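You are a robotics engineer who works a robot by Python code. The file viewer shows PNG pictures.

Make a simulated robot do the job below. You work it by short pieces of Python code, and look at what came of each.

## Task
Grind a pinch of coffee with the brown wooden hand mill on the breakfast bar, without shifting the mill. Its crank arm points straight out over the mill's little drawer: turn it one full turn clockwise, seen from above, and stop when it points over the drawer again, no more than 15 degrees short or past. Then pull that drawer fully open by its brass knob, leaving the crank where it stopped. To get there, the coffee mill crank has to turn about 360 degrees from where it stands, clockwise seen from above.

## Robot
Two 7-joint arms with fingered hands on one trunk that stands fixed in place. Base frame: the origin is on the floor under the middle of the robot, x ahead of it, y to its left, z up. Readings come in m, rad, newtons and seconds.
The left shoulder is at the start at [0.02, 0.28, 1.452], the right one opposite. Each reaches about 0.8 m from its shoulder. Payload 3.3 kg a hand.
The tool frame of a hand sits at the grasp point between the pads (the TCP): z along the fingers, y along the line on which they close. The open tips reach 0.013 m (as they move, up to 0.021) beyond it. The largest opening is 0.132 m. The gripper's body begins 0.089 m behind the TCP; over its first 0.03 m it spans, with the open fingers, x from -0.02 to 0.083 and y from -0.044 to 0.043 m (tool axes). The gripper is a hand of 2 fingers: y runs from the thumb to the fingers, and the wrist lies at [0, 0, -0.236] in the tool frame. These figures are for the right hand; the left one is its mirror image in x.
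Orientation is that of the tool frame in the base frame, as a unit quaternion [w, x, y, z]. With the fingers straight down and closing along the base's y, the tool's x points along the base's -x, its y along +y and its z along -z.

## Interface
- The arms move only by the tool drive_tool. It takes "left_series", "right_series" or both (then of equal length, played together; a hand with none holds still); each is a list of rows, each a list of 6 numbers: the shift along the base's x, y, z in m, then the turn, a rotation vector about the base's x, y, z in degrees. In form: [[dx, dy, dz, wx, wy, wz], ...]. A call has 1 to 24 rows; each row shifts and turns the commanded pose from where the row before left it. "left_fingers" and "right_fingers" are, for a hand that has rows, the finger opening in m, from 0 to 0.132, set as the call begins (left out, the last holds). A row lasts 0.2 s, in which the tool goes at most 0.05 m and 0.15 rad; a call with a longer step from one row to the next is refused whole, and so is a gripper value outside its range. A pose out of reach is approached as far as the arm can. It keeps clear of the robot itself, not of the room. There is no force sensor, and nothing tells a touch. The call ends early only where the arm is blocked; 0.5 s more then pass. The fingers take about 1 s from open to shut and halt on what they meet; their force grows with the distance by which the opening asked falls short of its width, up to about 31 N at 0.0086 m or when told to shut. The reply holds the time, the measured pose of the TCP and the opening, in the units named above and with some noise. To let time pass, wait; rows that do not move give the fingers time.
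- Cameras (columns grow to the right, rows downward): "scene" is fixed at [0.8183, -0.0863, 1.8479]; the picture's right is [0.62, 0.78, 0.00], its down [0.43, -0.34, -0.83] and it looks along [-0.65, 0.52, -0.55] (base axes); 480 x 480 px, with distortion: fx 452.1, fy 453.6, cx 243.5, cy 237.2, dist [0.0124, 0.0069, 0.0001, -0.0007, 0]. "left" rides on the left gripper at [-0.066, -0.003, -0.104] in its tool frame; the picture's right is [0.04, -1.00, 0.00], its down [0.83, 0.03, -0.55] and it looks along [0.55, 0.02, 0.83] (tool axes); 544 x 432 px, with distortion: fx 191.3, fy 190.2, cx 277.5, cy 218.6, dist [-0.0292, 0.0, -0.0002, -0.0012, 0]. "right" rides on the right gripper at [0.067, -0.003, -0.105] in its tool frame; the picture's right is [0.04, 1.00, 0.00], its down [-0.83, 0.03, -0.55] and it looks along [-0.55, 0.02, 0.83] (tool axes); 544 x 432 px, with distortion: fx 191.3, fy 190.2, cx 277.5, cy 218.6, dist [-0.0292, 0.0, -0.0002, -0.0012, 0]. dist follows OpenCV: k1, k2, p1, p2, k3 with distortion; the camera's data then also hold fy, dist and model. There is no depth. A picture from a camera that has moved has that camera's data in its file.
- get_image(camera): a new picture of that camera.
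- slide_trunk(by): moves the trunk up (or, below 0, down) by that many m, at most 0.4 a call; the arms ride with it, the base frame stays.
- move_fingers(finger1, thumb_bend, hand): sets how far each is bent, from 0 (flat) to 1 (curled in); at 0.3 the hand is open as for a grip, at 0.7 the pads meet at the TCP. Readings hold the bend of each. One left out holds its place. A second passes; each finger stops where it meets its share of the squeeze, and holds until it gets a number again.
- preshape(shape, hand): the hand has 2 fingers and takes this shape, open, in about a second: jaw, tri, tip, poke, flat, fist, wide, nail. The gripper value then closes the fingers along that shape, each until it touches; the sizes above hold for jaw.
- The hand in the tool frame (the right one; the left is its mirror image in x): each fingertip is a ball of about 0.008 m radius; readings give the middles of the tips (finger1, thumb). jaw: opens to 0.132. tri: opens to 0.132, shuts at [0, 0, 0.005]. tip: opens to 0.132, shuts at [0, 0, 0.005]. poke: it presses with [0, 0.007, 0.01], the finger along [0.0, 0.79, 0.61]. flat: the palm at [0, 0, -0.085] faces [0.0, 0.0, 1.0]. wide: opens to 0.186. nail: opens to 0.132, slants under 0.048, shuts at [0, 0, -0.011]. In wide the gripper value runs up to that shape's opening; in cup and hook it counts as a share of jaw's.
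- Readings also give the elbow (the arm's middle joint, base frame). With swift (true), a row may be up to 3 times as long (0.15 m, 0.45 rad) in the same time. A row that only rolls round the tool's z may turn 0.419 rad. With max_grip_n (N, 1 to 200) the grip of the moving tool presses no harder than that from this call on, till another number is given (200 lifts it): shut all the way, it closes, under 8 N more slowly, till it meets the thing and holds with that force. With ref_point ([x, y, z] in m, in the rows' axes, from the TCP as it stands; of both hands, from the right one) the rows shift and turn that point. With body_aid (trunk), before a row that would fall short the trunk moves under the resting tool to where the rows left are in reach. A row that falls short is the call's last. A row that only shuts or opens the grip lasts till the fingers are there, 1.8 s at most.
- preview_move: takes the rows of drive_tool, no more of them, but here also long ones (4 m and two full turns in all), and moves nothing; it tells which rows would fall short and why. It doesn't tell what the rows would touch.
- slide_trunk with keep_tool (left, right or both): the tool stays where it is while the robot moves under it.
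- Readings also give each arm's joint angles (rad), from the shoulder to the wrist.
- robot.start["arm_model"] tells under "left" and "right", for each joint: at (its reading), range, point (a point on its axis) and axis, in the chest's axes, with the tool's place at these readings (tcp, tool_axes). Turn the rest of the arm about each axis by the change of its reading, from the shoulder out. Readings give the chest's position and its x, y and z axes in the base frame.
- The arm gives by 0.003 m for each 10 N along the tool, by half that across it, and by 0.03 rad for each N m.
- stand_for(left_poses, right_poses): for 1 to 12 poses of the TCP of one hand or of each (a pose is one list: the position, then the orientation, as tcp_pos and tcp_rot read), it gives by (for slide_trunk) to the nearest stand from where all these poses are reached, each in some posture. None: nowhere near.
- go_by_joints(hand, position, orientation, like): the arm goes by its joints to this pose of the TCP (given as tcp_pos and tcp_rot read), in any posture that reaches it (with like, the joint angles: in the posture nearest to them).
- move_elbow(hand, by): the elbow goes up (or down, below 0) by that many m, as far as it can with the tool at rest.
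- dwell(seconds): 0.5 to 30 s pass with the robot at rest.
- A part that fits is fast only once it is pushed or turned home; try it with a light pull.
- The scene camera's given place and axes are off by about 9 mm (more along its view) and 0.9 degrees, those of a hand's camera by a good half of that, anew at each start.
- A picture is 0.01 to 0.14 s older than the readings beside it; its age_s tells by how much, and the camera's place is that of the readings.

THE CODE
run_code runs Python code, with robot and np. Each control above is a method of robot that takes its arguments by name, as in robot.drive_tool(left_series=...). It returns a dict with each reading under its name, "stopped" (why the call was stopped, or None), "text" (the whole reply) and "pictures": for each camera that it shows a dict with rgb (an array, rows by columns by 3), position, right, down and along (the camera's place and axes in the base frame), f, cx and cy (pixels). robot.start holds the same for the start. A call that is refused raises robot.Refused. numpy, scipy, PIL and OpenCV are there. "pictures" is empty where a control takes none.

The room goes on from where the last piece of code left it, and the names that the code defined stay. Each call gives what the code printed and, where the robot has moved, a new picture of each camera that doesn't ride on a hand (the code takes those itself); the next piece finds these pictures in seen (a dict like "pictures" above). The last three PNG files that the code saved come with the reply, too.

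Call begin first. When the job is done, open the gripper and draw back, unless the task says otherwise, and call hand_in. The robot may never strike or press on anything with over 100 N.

Request:
begin()

```text
The code runs in /workdir/runs/start0.
t: 0.0
left_tcp_pos: [0.2326, 0.3382, 1.4071]
left_tcp_rot: [0.0, -0.001, 1.0, -0.001]
left_gripper_width: 0.1318
left_shape: jaw
left_bend: [0.3, 0.3]
left_fingertips: [[0.0002, 0.074, 0.005], [0.0001, -0.0751, 0.0056]]
left_joint angles: [0.086, 2.506, 0.543, 2.236, -1.169, 1.044, -2.002]
left_elbow: [0.0228, 0.4414, 1.696]
right_tcp_pos: [0.2844, 0.0079, 1.4431]
right_tcp_rot: [-0.001, 0.0, 1.0, 0.001]
right_gripper_width: 0.1318
right_shape: jaw
right_bend: [0.3, 0.3]
right_fingertips: [[-0.0005, 0.0746, 0.0055], [0.0007, -0.074, 0.0047]]
right_joint angles: [2.663, -0.286, -1.852, 1.204, -1.464, 1.187, 1.395]
right_elbow: [0.1516, -0.1725, 1.6907]
trunk travel left (down, up): [-0.733, 0.028]
chest position: [0.0028, 0.0028, 1.4509]
chest axes: [[1.0, 0.0004, -0.002], [-0.0004, 1.0, -0.0019], [0.002, 0.0019, 1.0]]
at 0 s; pictures: scene
```

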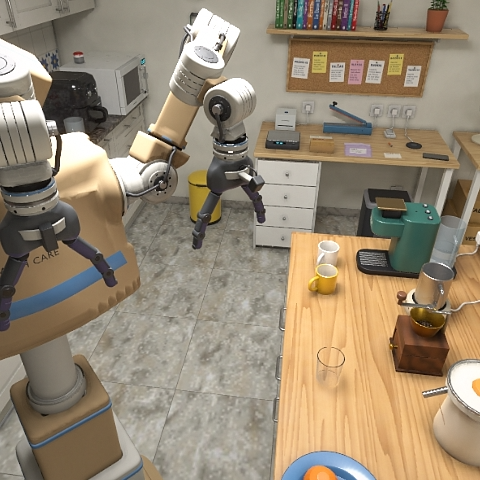

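```python
from PIL import Image
import cv2, json
print(robot.start.keys())
print(robot.start['arm_model'])
S=robot.start['pictures']['scene']
print({k:v for k,v in S.items() if k!='rgb'})
def save(rgb,name,crop=None,scale=1):
    im=Image.fromarray(rgb)
    if crop: im=im.crop(crop)
    if scale!=1: im=im.resize((int(im.width*scale),int(im.height*scale)),Image.LANCZOS)
    im.save(name)
save(S['rgb'],'s.png',(360,250,480,400),6)
L=robot.get_image(camera='left');R=robot.get_image(camera='right')
print(L['text']);print({k:v for k,v in L['pictures']['left'].items() if k!='rgb'})
save(L['pictures']['left']['rgb'],'l.png',None,2);save(R['pictures']['right']['rgb'],'r.png',None,2)
```

```text
dict_keys(['stopped', 'text', 't', 'left_tcp_pos', 'left_tcp_rot', 'left_gripper_width', 'left_shape', 'left_bend', 'left_fingertips', 'left_joint angles', 'left_elbow', 'right_tcp_pos', 'right_tcp_rot', 'right_gripper_width', 'right_shape', 'right_bend', 'right_fingertips', 'right_joint angles', 'right_elbow', 'trunk travel left (down, up)', 'chest position', 'chest axes', 'pictures', 'arm_model'])
{'left': {'at': [0.08482, 2.50629, 0.5435, 2.23524, -1.16867, 1.04301, -2.00242], 'range': [[-1.15192, 2.96706], [-0.40143, 2.56563], [-2.56563, 2.56563], [0.03491, 2.51327], [-1.46608, 1.46608], [-2.00713, 2.00713], [-3.00197, 3.00197]], 'point': [[0.0171, 0.2115, 0.0013], [0.0171, 0.2775, 0.0015], [0.011, 0.3292, 0.0716], [0.0202, 0.4381, 0.246], [0.1703, 0.3067, 0.2316], [0.226, 0.3324, 0.1962], [0.2261, 0.3326, 0.1412]], 'axis': [[0.0, -1.0, -0.0019], [0.9962, -0.0002, 0.0867], [0.0698, -0.5919, -0.803], [0.5593, 0.6898, -0.4598], [-0.4544, -0.2089, -0.866], [-0.4192, 0.9079, 0.001], [-0.0033, -0.0026, 1.0]], 'slides': [False, False, False, False, False, False, False], 'tcp': [0.2267, 0.3331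, -0.0401], 'tool_axes': [[-1.0, -0.0009, -0.0033], [-0.0009, 1.0, 0.0026], [0.0033, 0.0026, -1.0]]}, 'right': {'at': [2.66372, -0.28554, -1.85214, 1.20428, -1.46381, 1.18647, 1.39382], 'range': [[-1.15192, 2.96706], [-0.40143, 2.56563], [-2.56563, 2.56563], [0.03491, 2.51327], [-1.46608, 1.46608], [-2.00713, 2.00713], [-3.00197, 3.00197]], 'point': [[0.0171, -0.2169, 0.0005], [0.0171, -0.2829, 0.0004], [0.0555, -0.2584, 0.075], [0.1486, -0.1752, 0.2386], [0.2129, 0.0132, 0.2577], [0.2775, 0.0018, 0.2313], [0.2777, 0.002, 0.1763]], 'axis': [[0.0, -1.0, -0.0019], [0.8889, 0.0009, -0.4582], [0.4396, 0.2801, 0.8534], [-0.8897, 0.2658, 0.3711], [0.3664, -0.0691, 0.9279], [0.1756, 0.9845, 0.0039], [0.0029, 0.0035, -1.0]], 'slides': [False, False, False, False, False, False, False], 'tcp': [0.2782, 0.0026, -0.005], 'tool_axes': [[-1.0, -0.0004, -0.0029], [-0.0004, 1.0, 0.0035], [0.0029, 0.0035, -1.0]]}}
{'position': array([ 0.8183, -0.0863,  1.8479]), 'right': array([0.6225, 0.7827, 0.    ]), 'down': array([ 0.4318, -0.3434, -0.8341]), 'along': array([-0.6528,  0.5192, -0.5517]), 'f': 452.1, 'cx': 243.5, 'cy': 237.2, 'fy': 453.6, 'dist': array([ 0.0124,  0.0069,  0.0001, -0.0007,  0.    ]), 'model': 'radial', 'age_s': 0.083}
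taken
{'position': array([0.2984, 0.3371, 1.5118]), 'right': array([-0.0409, -0.9991,  0.0011]), 'down': array([-0.8324,  0.0347,  0.5532]), 'along': array([-0.5527,  0.0217, -0.8331]), 'f': 191.3, 'cx': 277.5, 'cy': 218.6, 'fy': 190.2, 'dist': array([-0.0292,  0.    , -0.0002, -0.0012,  0.    ]), 'model': 'radial', 'age_s': 0.042}
at 0 s; pictures: s.png, l.png, r.png
```

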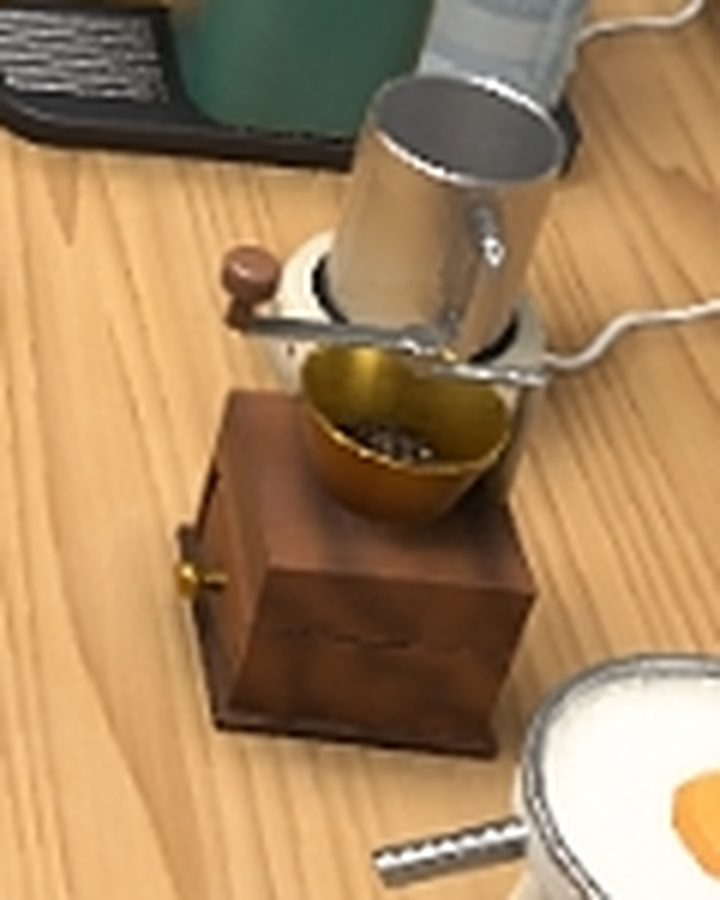

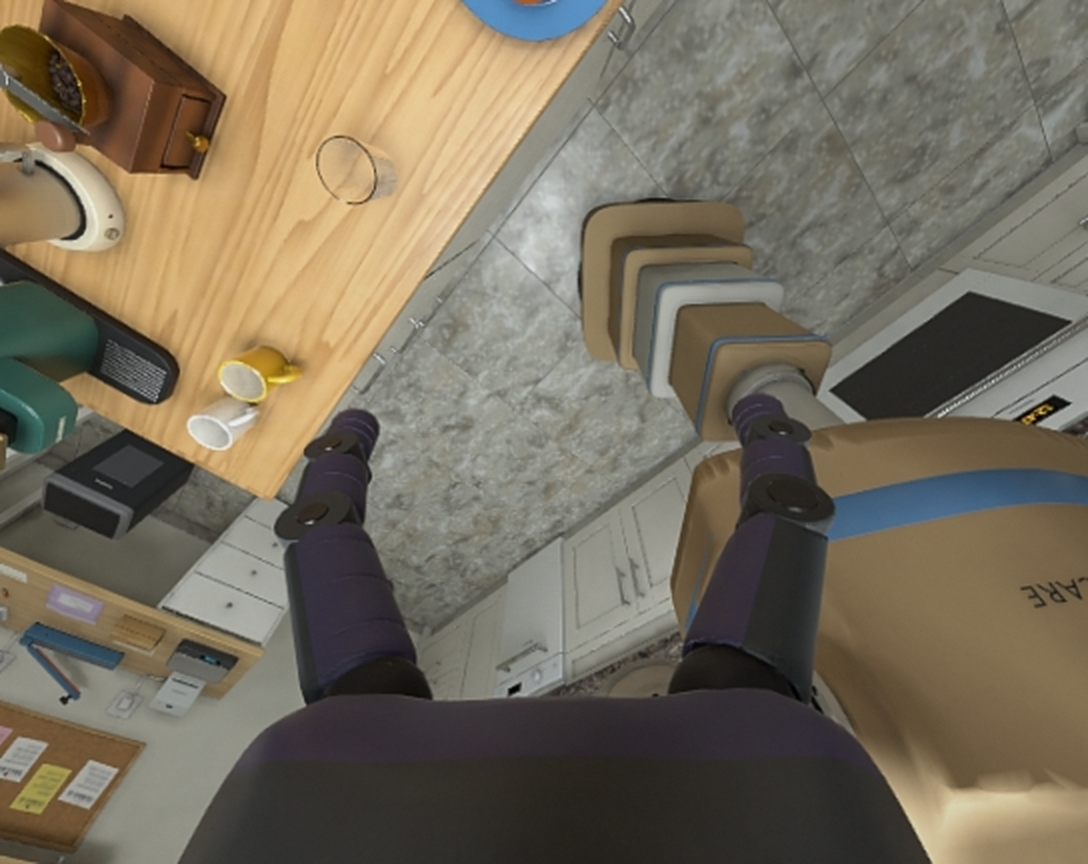

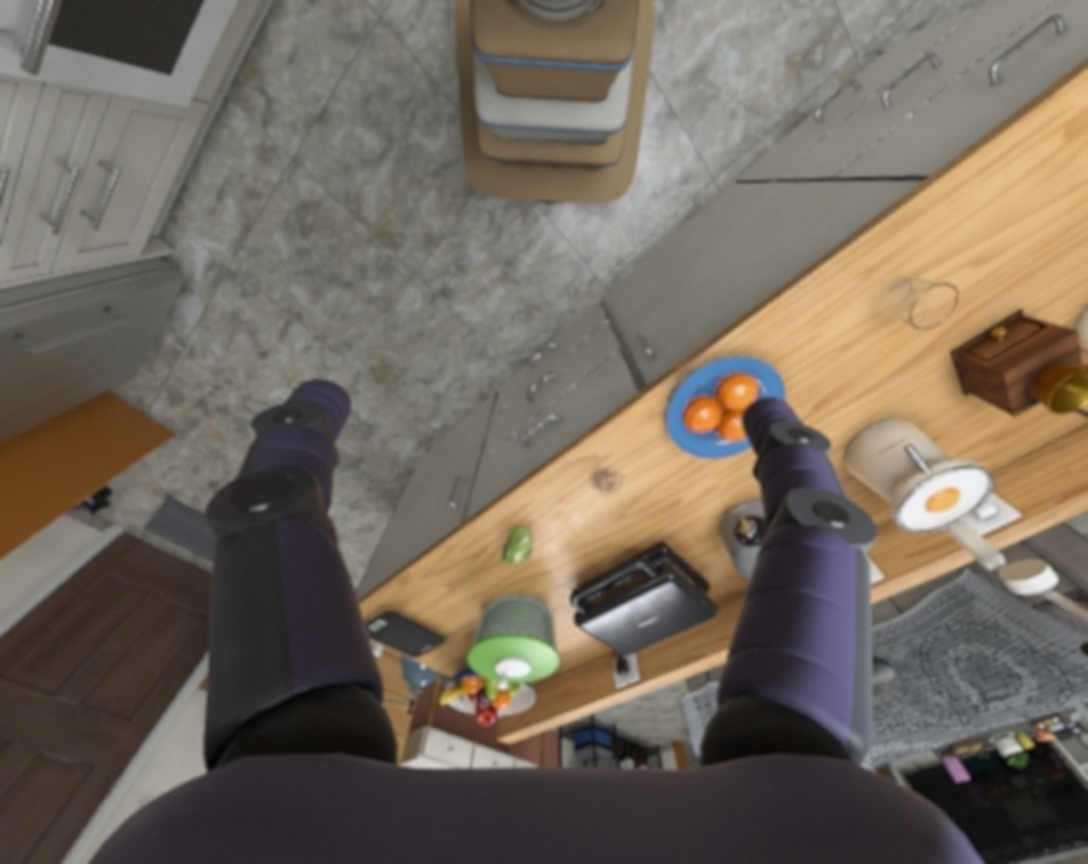

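```python
from scipy.spatial.transform import Rotation as Rot
def ray(P,u,v):
    K=np.array([[P['f'],0,P['cx']],[0,P.get('fy',P['f']),P['cy']],[0,0,1.]])
    p=cv2.undistortPoints(np.array([[[u,v]]],float),K,np.array(P['dist'],float))[0,0]
    d=p[0]*np.array(P['right'])+p[1]*np.array(P['down'])+np.array(P['along'])
    return np.array(P['position']),d/np.linalg.norm(d)
def tri(*obs):
    A=np.zeros((3,3));b=np.zeros(3);rs=[]
    for P,u,v in obs:
        o,d=ray(P,u,v);M=np.eye(3)-np.outer(d,d);A+=M;b+=M@o;rs.append((o,M))
    x=np.linalg.solve(A,b)
    return x.round(4),[round(float(np.linalg.norm(M@(x-o))),4) for o,M in rs]
def onz(P,u,v,z):
    o,d=ray(P,u,v);return (o+d*(z-o[2])/d[2]).round(4)
def proj(P,X):
    X=np.atleast_2d(X)-P['position']
    c=np.stack([X@P['right'],X@P['down'],X@P['along']],1)
    K=np.array([[P['f'],0,P['cx']],[0,P.get('fy',P['f']),P['cy']],[0,0,1.]])
    return cv2.projectPoints(c,np.zeros(3),np.zeros(3),K,np.array(P['dist'],float))[0][:,0]
L0=L['pictures']['left'];R0=R['pictures']['right']
print('brass',tri((S,391.7,346.3),(L0,99,72),(R0,499,166.5)))
print('crank knob',tri((S,401.7,295.3),(L0,27.5,68.5)))
print('glass top',tri((S,331,356.5),(L0,173,85),(R0,467,152.5)))
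print('bar corner',tri((S,291,234),(L0,136,249)))
print('base corner',tri((S,396,371),(L0,113,47.5),(R0,476,176)))
print('pot top',tri((S,478,386),(R0,472,250)))
```

```text
brass (array([0.3812, 0.7909, 0.9075]), [0.0082, 0.0086, 0.0084])
crank knob (array([0.3698, 0.8009, 1.0735]), [0.0042, 0.0042])
glass top (array([0.3338, 0.5842, 0.9653]), [0.0055, 0.0052, 0.0064])
bar corner (array([-0.3937,  1.1544,  0.7279]), [0.0011, 0.0011])
base corner (array([0.4303, 0.7492, 0.8832]), [0.0086, 0.0068, 0.0093])
pot top (array([0.6353, 0.6884, 1.0731]), [0.0088, 0.0088])
at 0 s; pictures: none, as the robot has not moved
```

```python
def q2R(q): return Rot.from_quat([q[1],q[2],q[3],q[0]])
def R2q(R):
    q=R.as_quat();return [float(q[3]),float(q[0]),float(q[1]),float(q[2])]
def ori(az,el,roll=0):
    a,e=np.radians([az,el])
    z=np.array([np.cos(a)*np.cos(e),np.sin(a)*np.cos(e),-np.sin(e)])
    x=np.array([-np.cos(a)*np.sin(e),-np.sin(a)*np.sin(e),-np.cos(e)])
    return Rot.from_matrix(np.stack([x,np.cross(z,x),z],1))*Rot.from_rotvec([0,0,np.radians(roll)])
for u,v in [(291,234),(275,478)]: print(onz(S,u,v,0.87))
for u,v in [(136,249),(305,0)]: print(onz(L0,u,v,0.87))
for el in [0,15,30,45,60,90]:
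    for p in [[0.37,0.80,1.07],[0.47,0.92,1.07]]:
        r=robot.stand_for(left_poses=[p+R2q(ori(54,el))])
        print(el,p,r['text'])
```

```text
[-0.2395  0.9956  0.87  ]
[0.4428 0.3    0.87  ]
[-0.2685  1.0075  0.87  ]
[0.4871 0.2634 0.87  ]
0 [0.37, 0.8, 1.07] by: -0.2
0 [0.47, 0.92, 1.07] by: None
15 [0.37, 0.8, 1.07] by: -0.2
15 [0.47, 0.92, 1.07] by: None
30 [0.37, 0.8, 1.07] by: -0.1
30 [0.47, 0.92, 1.07] by: None
45 [0.37, 0.8, 1.07] by: -0.2
45 [0.47, 0.92, 1.07] by: None
60 [0.37, 0.8, 1.07] by: -0.2
60 [0.47, 0.92, 1.07] by: None
90 [0.37, 0.8, 1.07] by: None
90 [0.47, 0.92, 1.07] by: None
at 0 s; pictures: scene
```

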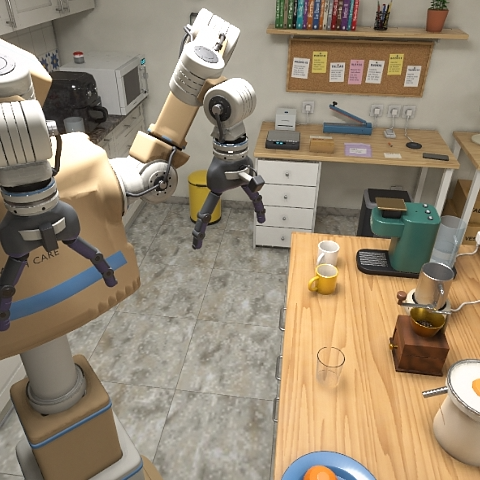

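```python
st=robot.start
def upd(r):
    global st
    if 'left_tcp_pos' in r: st=r
    return r
def pose():
    return np.array(st['left_tcp_pos']),q2R(st['left_tcp_rot'])
cmd=[np.array(st['left_tcp_pos']),q2R(st['left_tcp_rot'])]
def rows_to(p,Rr,step=0.04,rstep=0.12,frm=None,nmin=1):
    p0,R0_=frm if frm is not None else pose()
    dp=np.array(p)-p0;w=(Rr*R0_.inv()).as_rotvec()
    n=int(max(nmin,np.ceil(np.linalg.norm(dp)/step),np.ceil(np.linalg.norm(w)/rstep)))
    return [list(map(float,np.r_[dp/n,np.degrees(w)/n]))]*n
def brief(r):
    print('t',r.get('t'),'stopped',r.get('stopped'),'pos',r.get('left_tcp_pos'),'rot',r.get('left_tcp_rot'),'w',r.get('left_gripper_width'),'\n  q',r.get('left_joint angles'),'elb',r.get('left_elbow'),'chest',r.get('chest position'))
rows=rows_to([0.30,0.68,1.27],ori(54,30))
print(len(rows))
print(robot.preview_move(left_series=rows)['text'])
```

```text
12
every row is in reach
left fingertips at the last pose, as now bent (base frame): [[0.241, 0.726, 1.27], [0.361, 0.638, 1.27]]
at 0 s; pictures: scene
```

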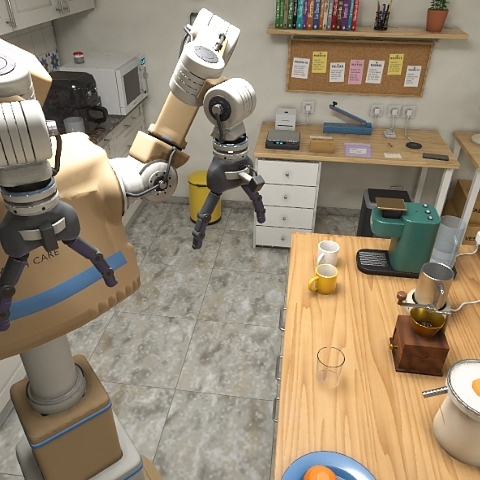

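```python
r=upd(robot.drive_tool(left_series=rows));brief(r)
pics={}
def snap(name,scale=2,crop=None):
    P=robot.get_image(camera='left')['pictures']['left'];P['tcp']=pose();pics[name]=P
    save(P['rgb'],name+'.png',crop,scale);return P
P=snap('a')
```

```text
t 3.6 stopped None pos [0.2972, 0.6809, 1.2709] rot [0.444, -0.393, 0.773, 0.225] w 0.1318 
  q [0.459, 2.053, -0.892, 2.279, -0.714, -0.92, -1.915] elb [-0.0143, 0.549, 1.5632] chest [0.0032, 0.0038, 1.4495]
at 4 s; pictures: scene, a.png
```

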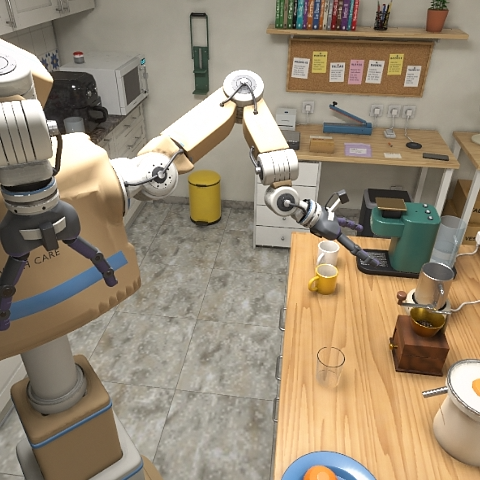

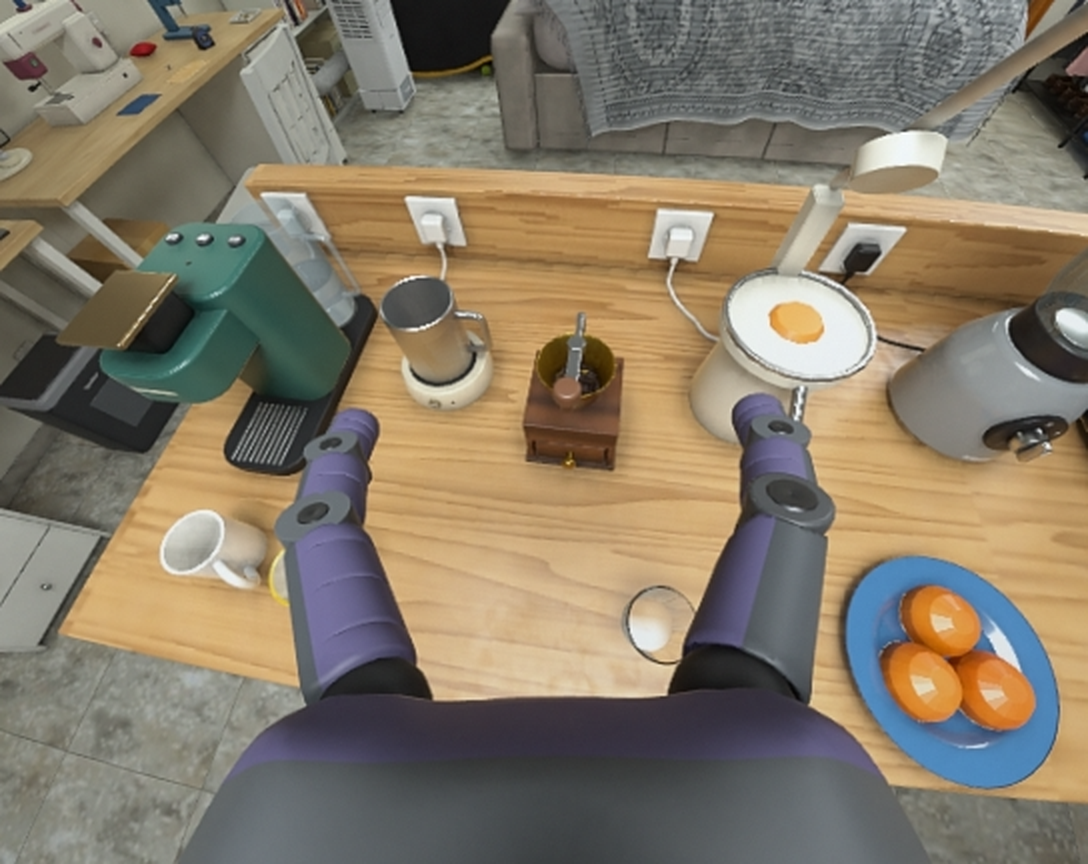

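```python
r=upd(robot.slide_trunk(by=-0.15,keep_tool='left'));brief(r);print(r['chest axes'],r['right_tcp_pos'])
def go(p,Rr,step=0.04,rstep=0.12,check=True,nmin=1,**kw):
    rows=rows_to(p,Rr,step,rstep,nmin=nmin)
    assert len(rows)<=24
    if check:
        t=robot.preview_move(left_series=rows)['text']
        if not t.startswith('every row'):
            print('PREVIEW:',t);return None
    r=upd(robot.drive_tool(left_series=rows,**kw));brief(r);return r
go([0.42,0.83,1.19],ori(54,35))
P=snap('b')
```

```text
t 6.5 stopped None pos [0.2986, 0.6812, 1.2711] rot [0.444, -0.394, 0.773, 0.225] w 0.1318 
  q [0.508, 2.349, -0.475, 2.238, -1.011, -0.415, -1.782] elb [-0.049, 0.4976, 1.4899] chest [0.0037, 0.0041, 1.3025]
[[1.0, 0.0, -0.008], [0.0, 1.0, -0.0026], [0.008, 0.0026, 1.0]] [0.2842, 0.0073, 1.2943]
t 8.2 stopped None pos [0.4196, 0.8287, 1.1899] rot [0.411, -0.402, 0.79, 0.214] w 0.1318 
  q [-0.335, 1.995, -0.03, 1.239, -0.66, -0.222, -2.293] elb [0.0862, 0.5462, 1.4075] chest [0.0038, 0.0034, 1.3027]
at 8 s; pictures: scene, b.png
```

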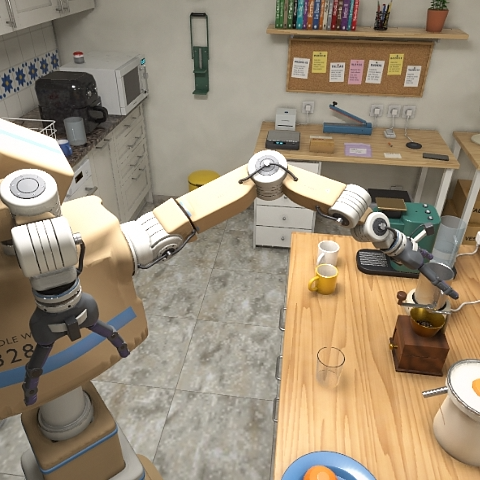

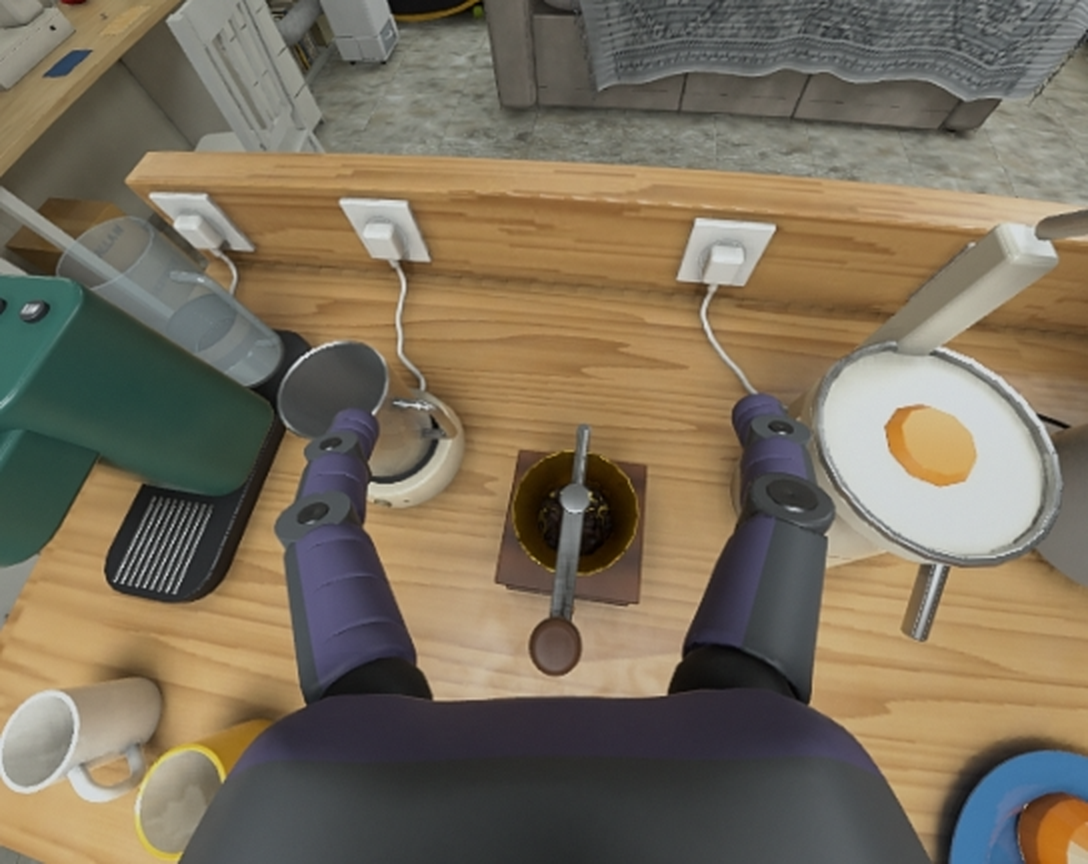

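```python
a,b=pics['a'],pics['b']
print('knob',tri((a,566.5/2,391/2),(b,555/2,645/2)))
print('cap',tri((a,577/2,343/2),(b,574.5/2,498/2)))
print('tail',tri((a,582/2,315/2),(b,584/2,427/2)))
print('frother top',tri((a,418/2,303/2),(b,334/2,390/2)))
print('juicer top',tri((a,796/2,323/2),(b,931/2,445/2)))
print('box fl',tri((a,523/2,424/2),(b,496/2,583/2)),'fr',tri((a,618/2,434/2),(b,639/2,602/2)))
go([0.34,0.84,1.19],ori(54,35));snap('c',4,(200,150,440,390))
go([0.45,0.75,1.19],ori(54,35));snap('d',4,(130,130,370,370))
```

```text
knob (array([0.3727, 0.7729, 1.1101]), [0.0006, 0.0006])
cap (array([0.4257, 0.8252, 1.083 ]), [0.0012, 0.0012])
tail (array([0.463 , 0.8623, 1.0669]), [0.0011, 0.0011])
frother top (array([0.3351, 1.0086, 1.0537]), [0.0007, 0.0007])
juicer top (array([0.6356, 0.7122, 1.0649]), [0.0003, 0.0003])
box fl (array([0.3503, 0.8242, 1.0021]), [0.0003, 0.0003]) fr (array([0.4265, 0.7501, 0.9989]), [0.0004, 0.0004])
t 10.0 stopped None pos [0.3405, 0.8406, 1.1911] rot [0.414, -0.403, 0.789, 0.209] w 0.1318 
  q [0.318, 2.0, -0.646, 1.464, -0.6, -0.236, -2.368] elb [0.0112, 0.5515, 1.4087] chest [0.0035, 0.0038, 1.3027]
t 11.4 stopped None pos [0.4493, 0.7493, 1.1891] rot [0.409, -0.404, 0.792, 0.208] w 0.1318 
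  q [-0.407, 2.059, 0.14, 1.477, -0.841, -0.379, -2.066] elb [0.1049, 0.5372, 1.4215] chest [0.004, 0.0036, 1.3027]
at 11 s; pictures: scene, c.png, d.png
```

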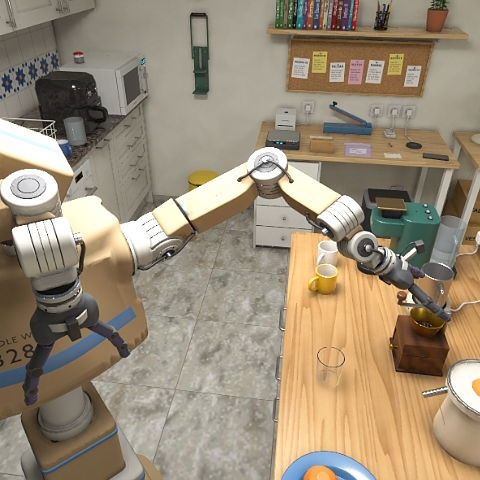

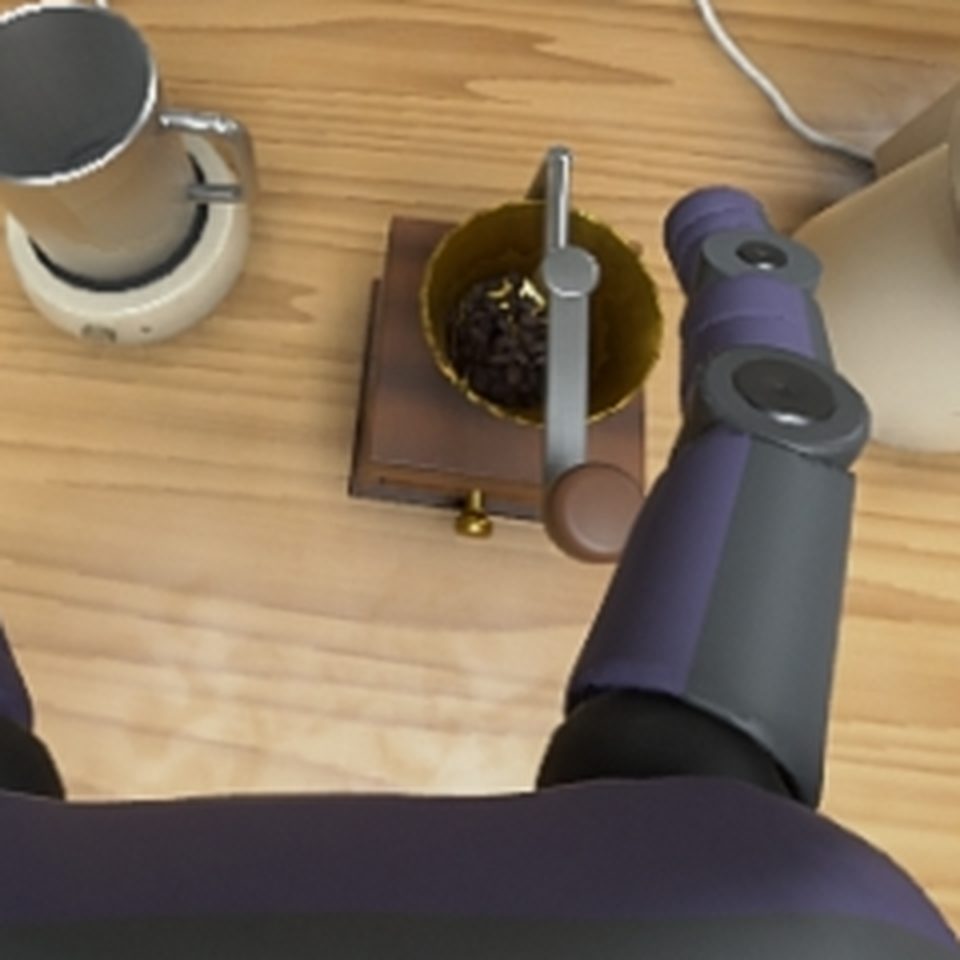

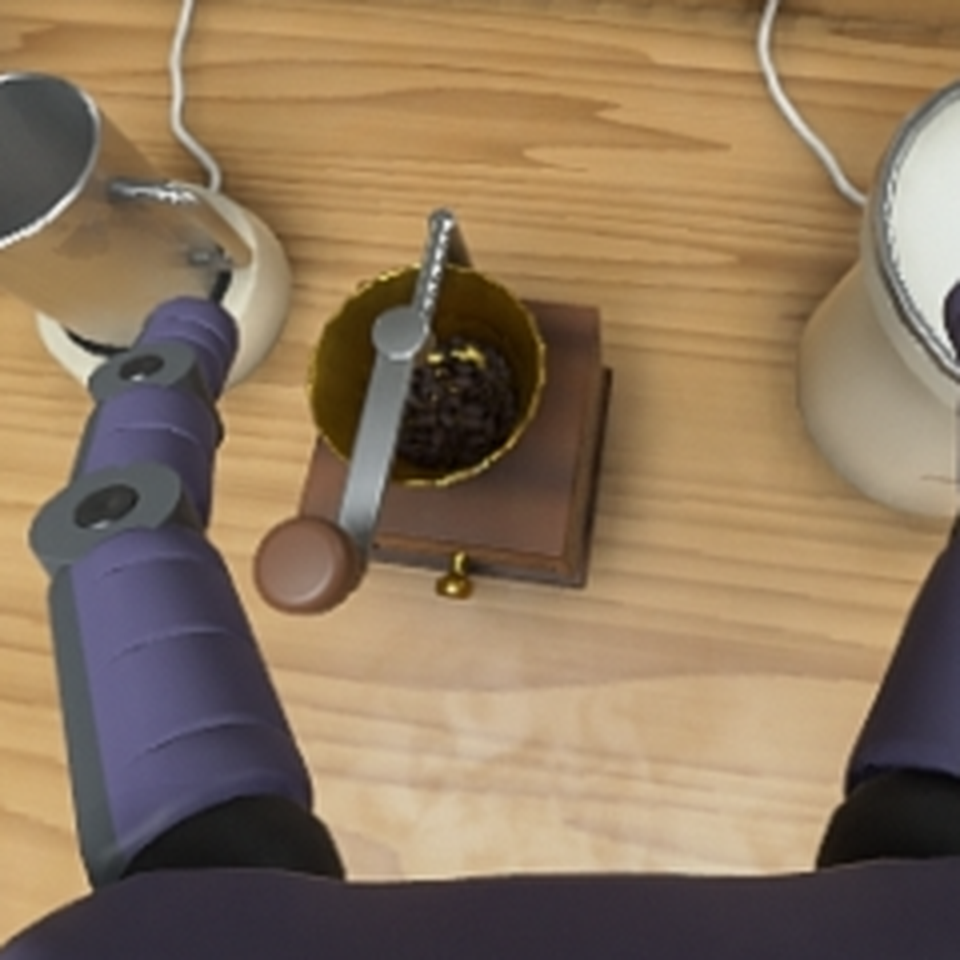

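```python
go([0.39,0.71,1.18],ori(54,15))
go([0.36,0.70,1.10],ori(60,0));snap('e',4,(160,110,400,350))
go([0.31,0.75,1.11],ori(30,0));snap('f',4,(160,110,400,350))
save(pics['f']['rgb'],'ff.png',None,2)
```

```text
t 12.6 stopped None pos [0.3903, 0.7108, 1.1797] rot [0.543, -0.361, 0.706, 0.276] w 0.1318 
  q [0.005, 1.951, -0.414, 2.035, -0.597, -1.105, -2.019] elb [0.047, 0.5564, 1.4] chest [0.0038, 0.0032, 1.3027]
t 13.6 stopped None pos [0.3595, 0.6979, 1.1005] rot [0.614, -0.352, 0.611, 0.355] w 0.1318 
  q [-0.991, 2.065, -0.127, 1.943, 0.026, -1.677, -1.972] elb [0.1491, 0.5377, 1.3506] chest [0.0051, 0.0037, 1.3029]
PREVIEW: left hand would fall short: row 3, 4, 5 (row 3: joint 1 at its end (1 is at the shoulder); short by 0.012 m and 0.087 rad; another posture of the arm reaches the last pose; with body_aid the robot looks for a place from which the rows are in reach)
left fingertips at the last pose, as now bent (base frame): [[0.277, 0.818, 1.11], [0.351, 0.688, 1.11]]
at 14 s; pictures: scene, e.png, f.png, ff.png
```

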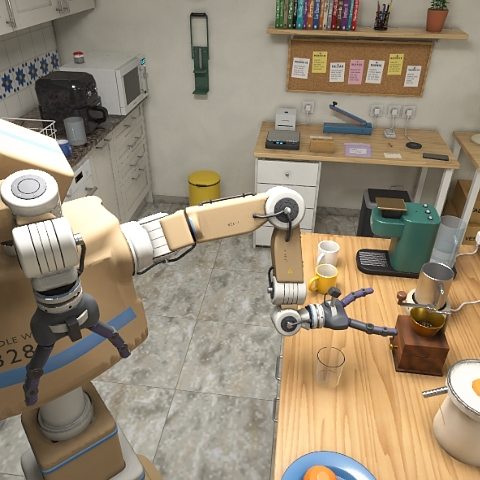

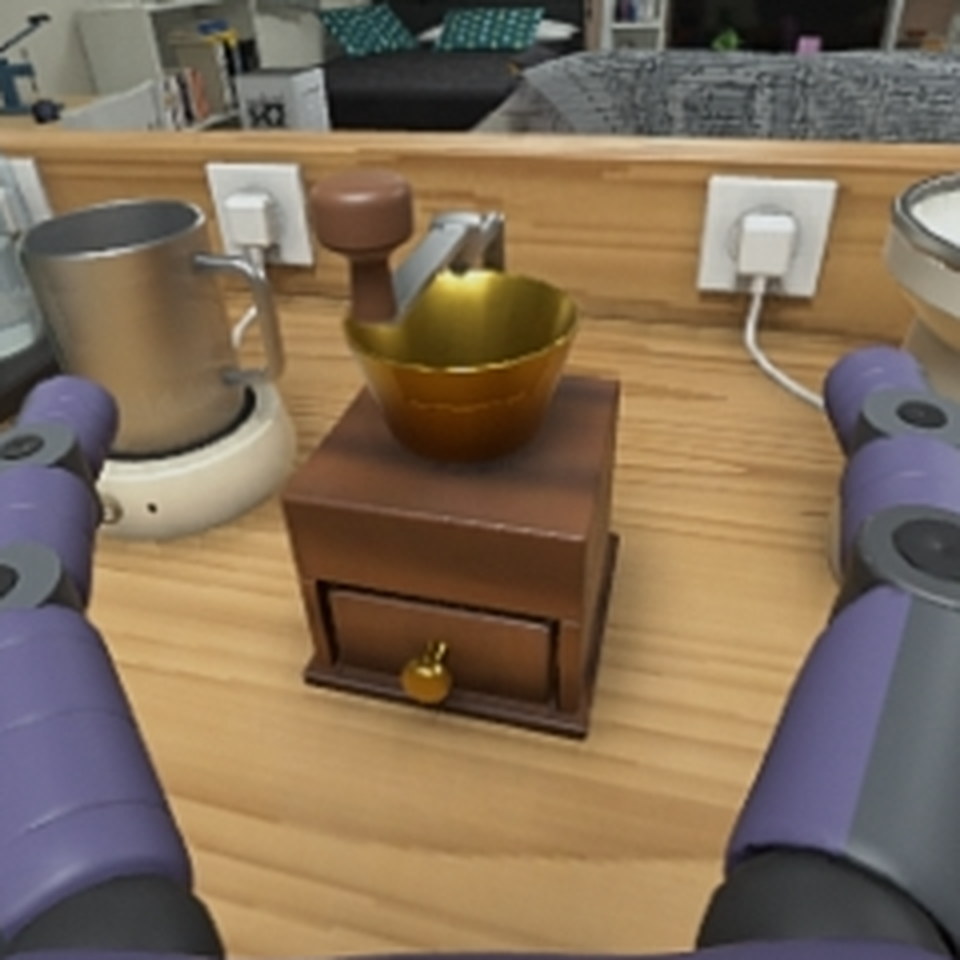

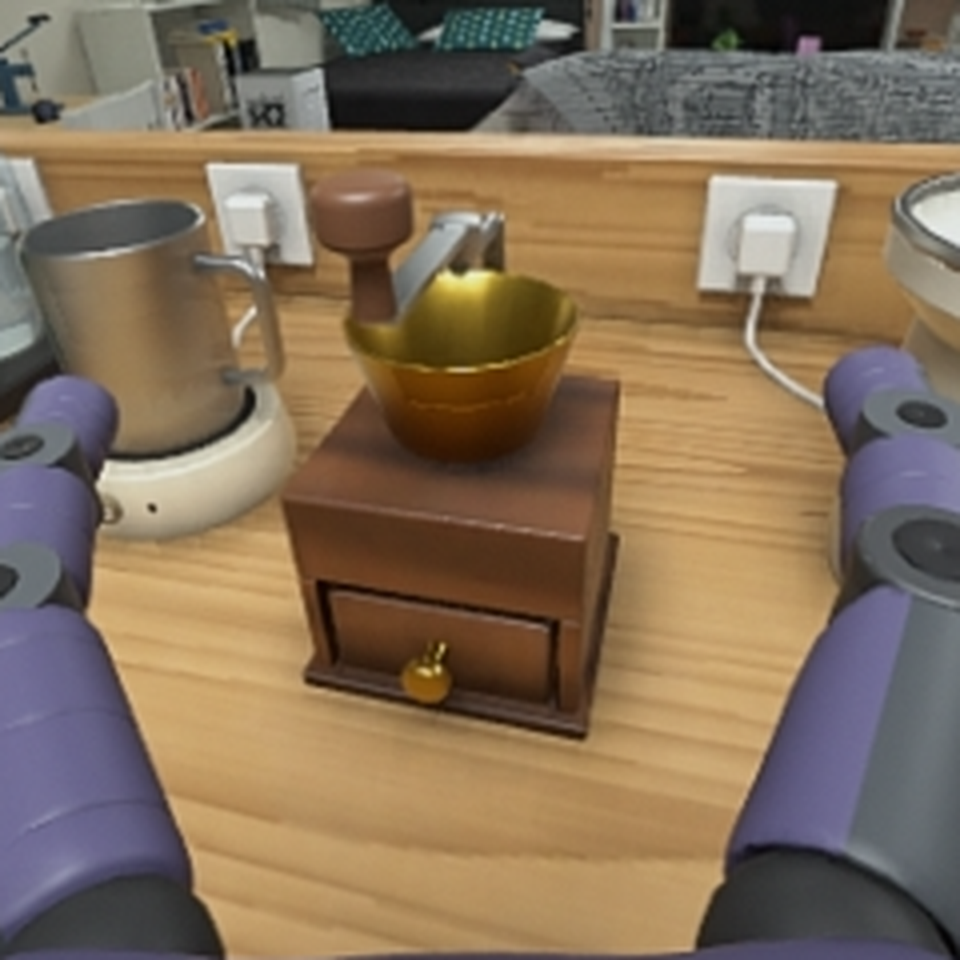

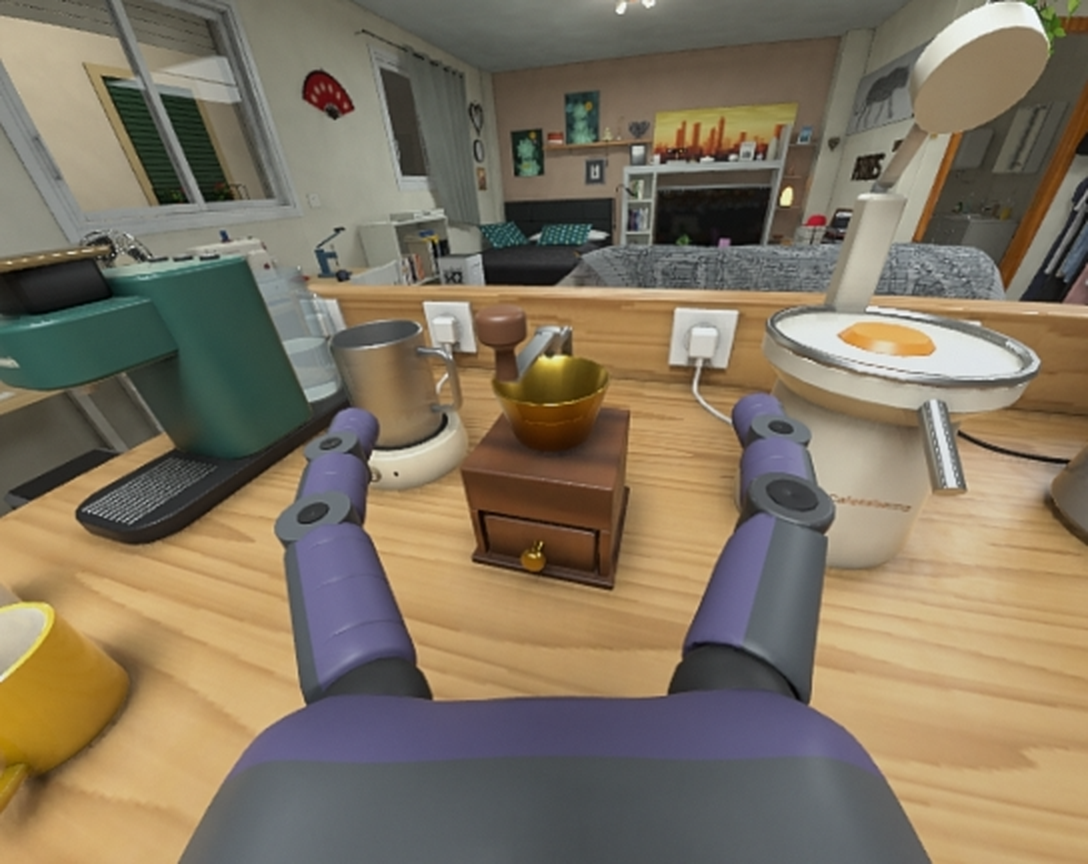

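```python
del pics['f']
go([0.36,0.72,1.19],ori(54,20))
go([0.33,0.80,1.19],ori(30,25));snap('f',4,(160,130,400,370))
go([0.43,0.75,1.18],ori(75,20,15));snap('g',4,(160,130,400,370))
save(pics['b']['rgb'],'b.png',(220,190,350,350),7)
```

```text
t 14.7 stopped None pos [0.36, 0.7204, 1.1901] rot [0.511, -0.37, 0.731, 0.261] w 0.1318 
  q [0.182, 2.091, -0.592, 2.073, -0.609, -0.904, -1.967] elb [0.0208, 0.5448, 1.4335] chest [0.0035, 0.0025, 1.2996]
t 15.9 stopped None pos [0.3297, 0.8012, 1.1891] rot [0.518, -0.219, 0.816, 0.137] w 0.1318 
  q [0.393, 2.173, -1.264, 1.609, 0.297, -0.017, -2.543] elb [-0.0263, 0.5349, 1.4372] chest [0.0019, 0.0055, 1.2996]
t 17.8 stopped None pos [0.4308, 0.7486, 1.181] rot [0.404, -0.411, 0.708, 0.407] w 0.1318 
  q [-0.876, 2.244, 0.408, 1.435, -1.246, -0.728, -1.63] elb [0.1849, 0.5027, 1.404] chest [0.0062, 0.0028, 1.301]
at 18 s; pictures: scene, f.png, g.png, b.png
```

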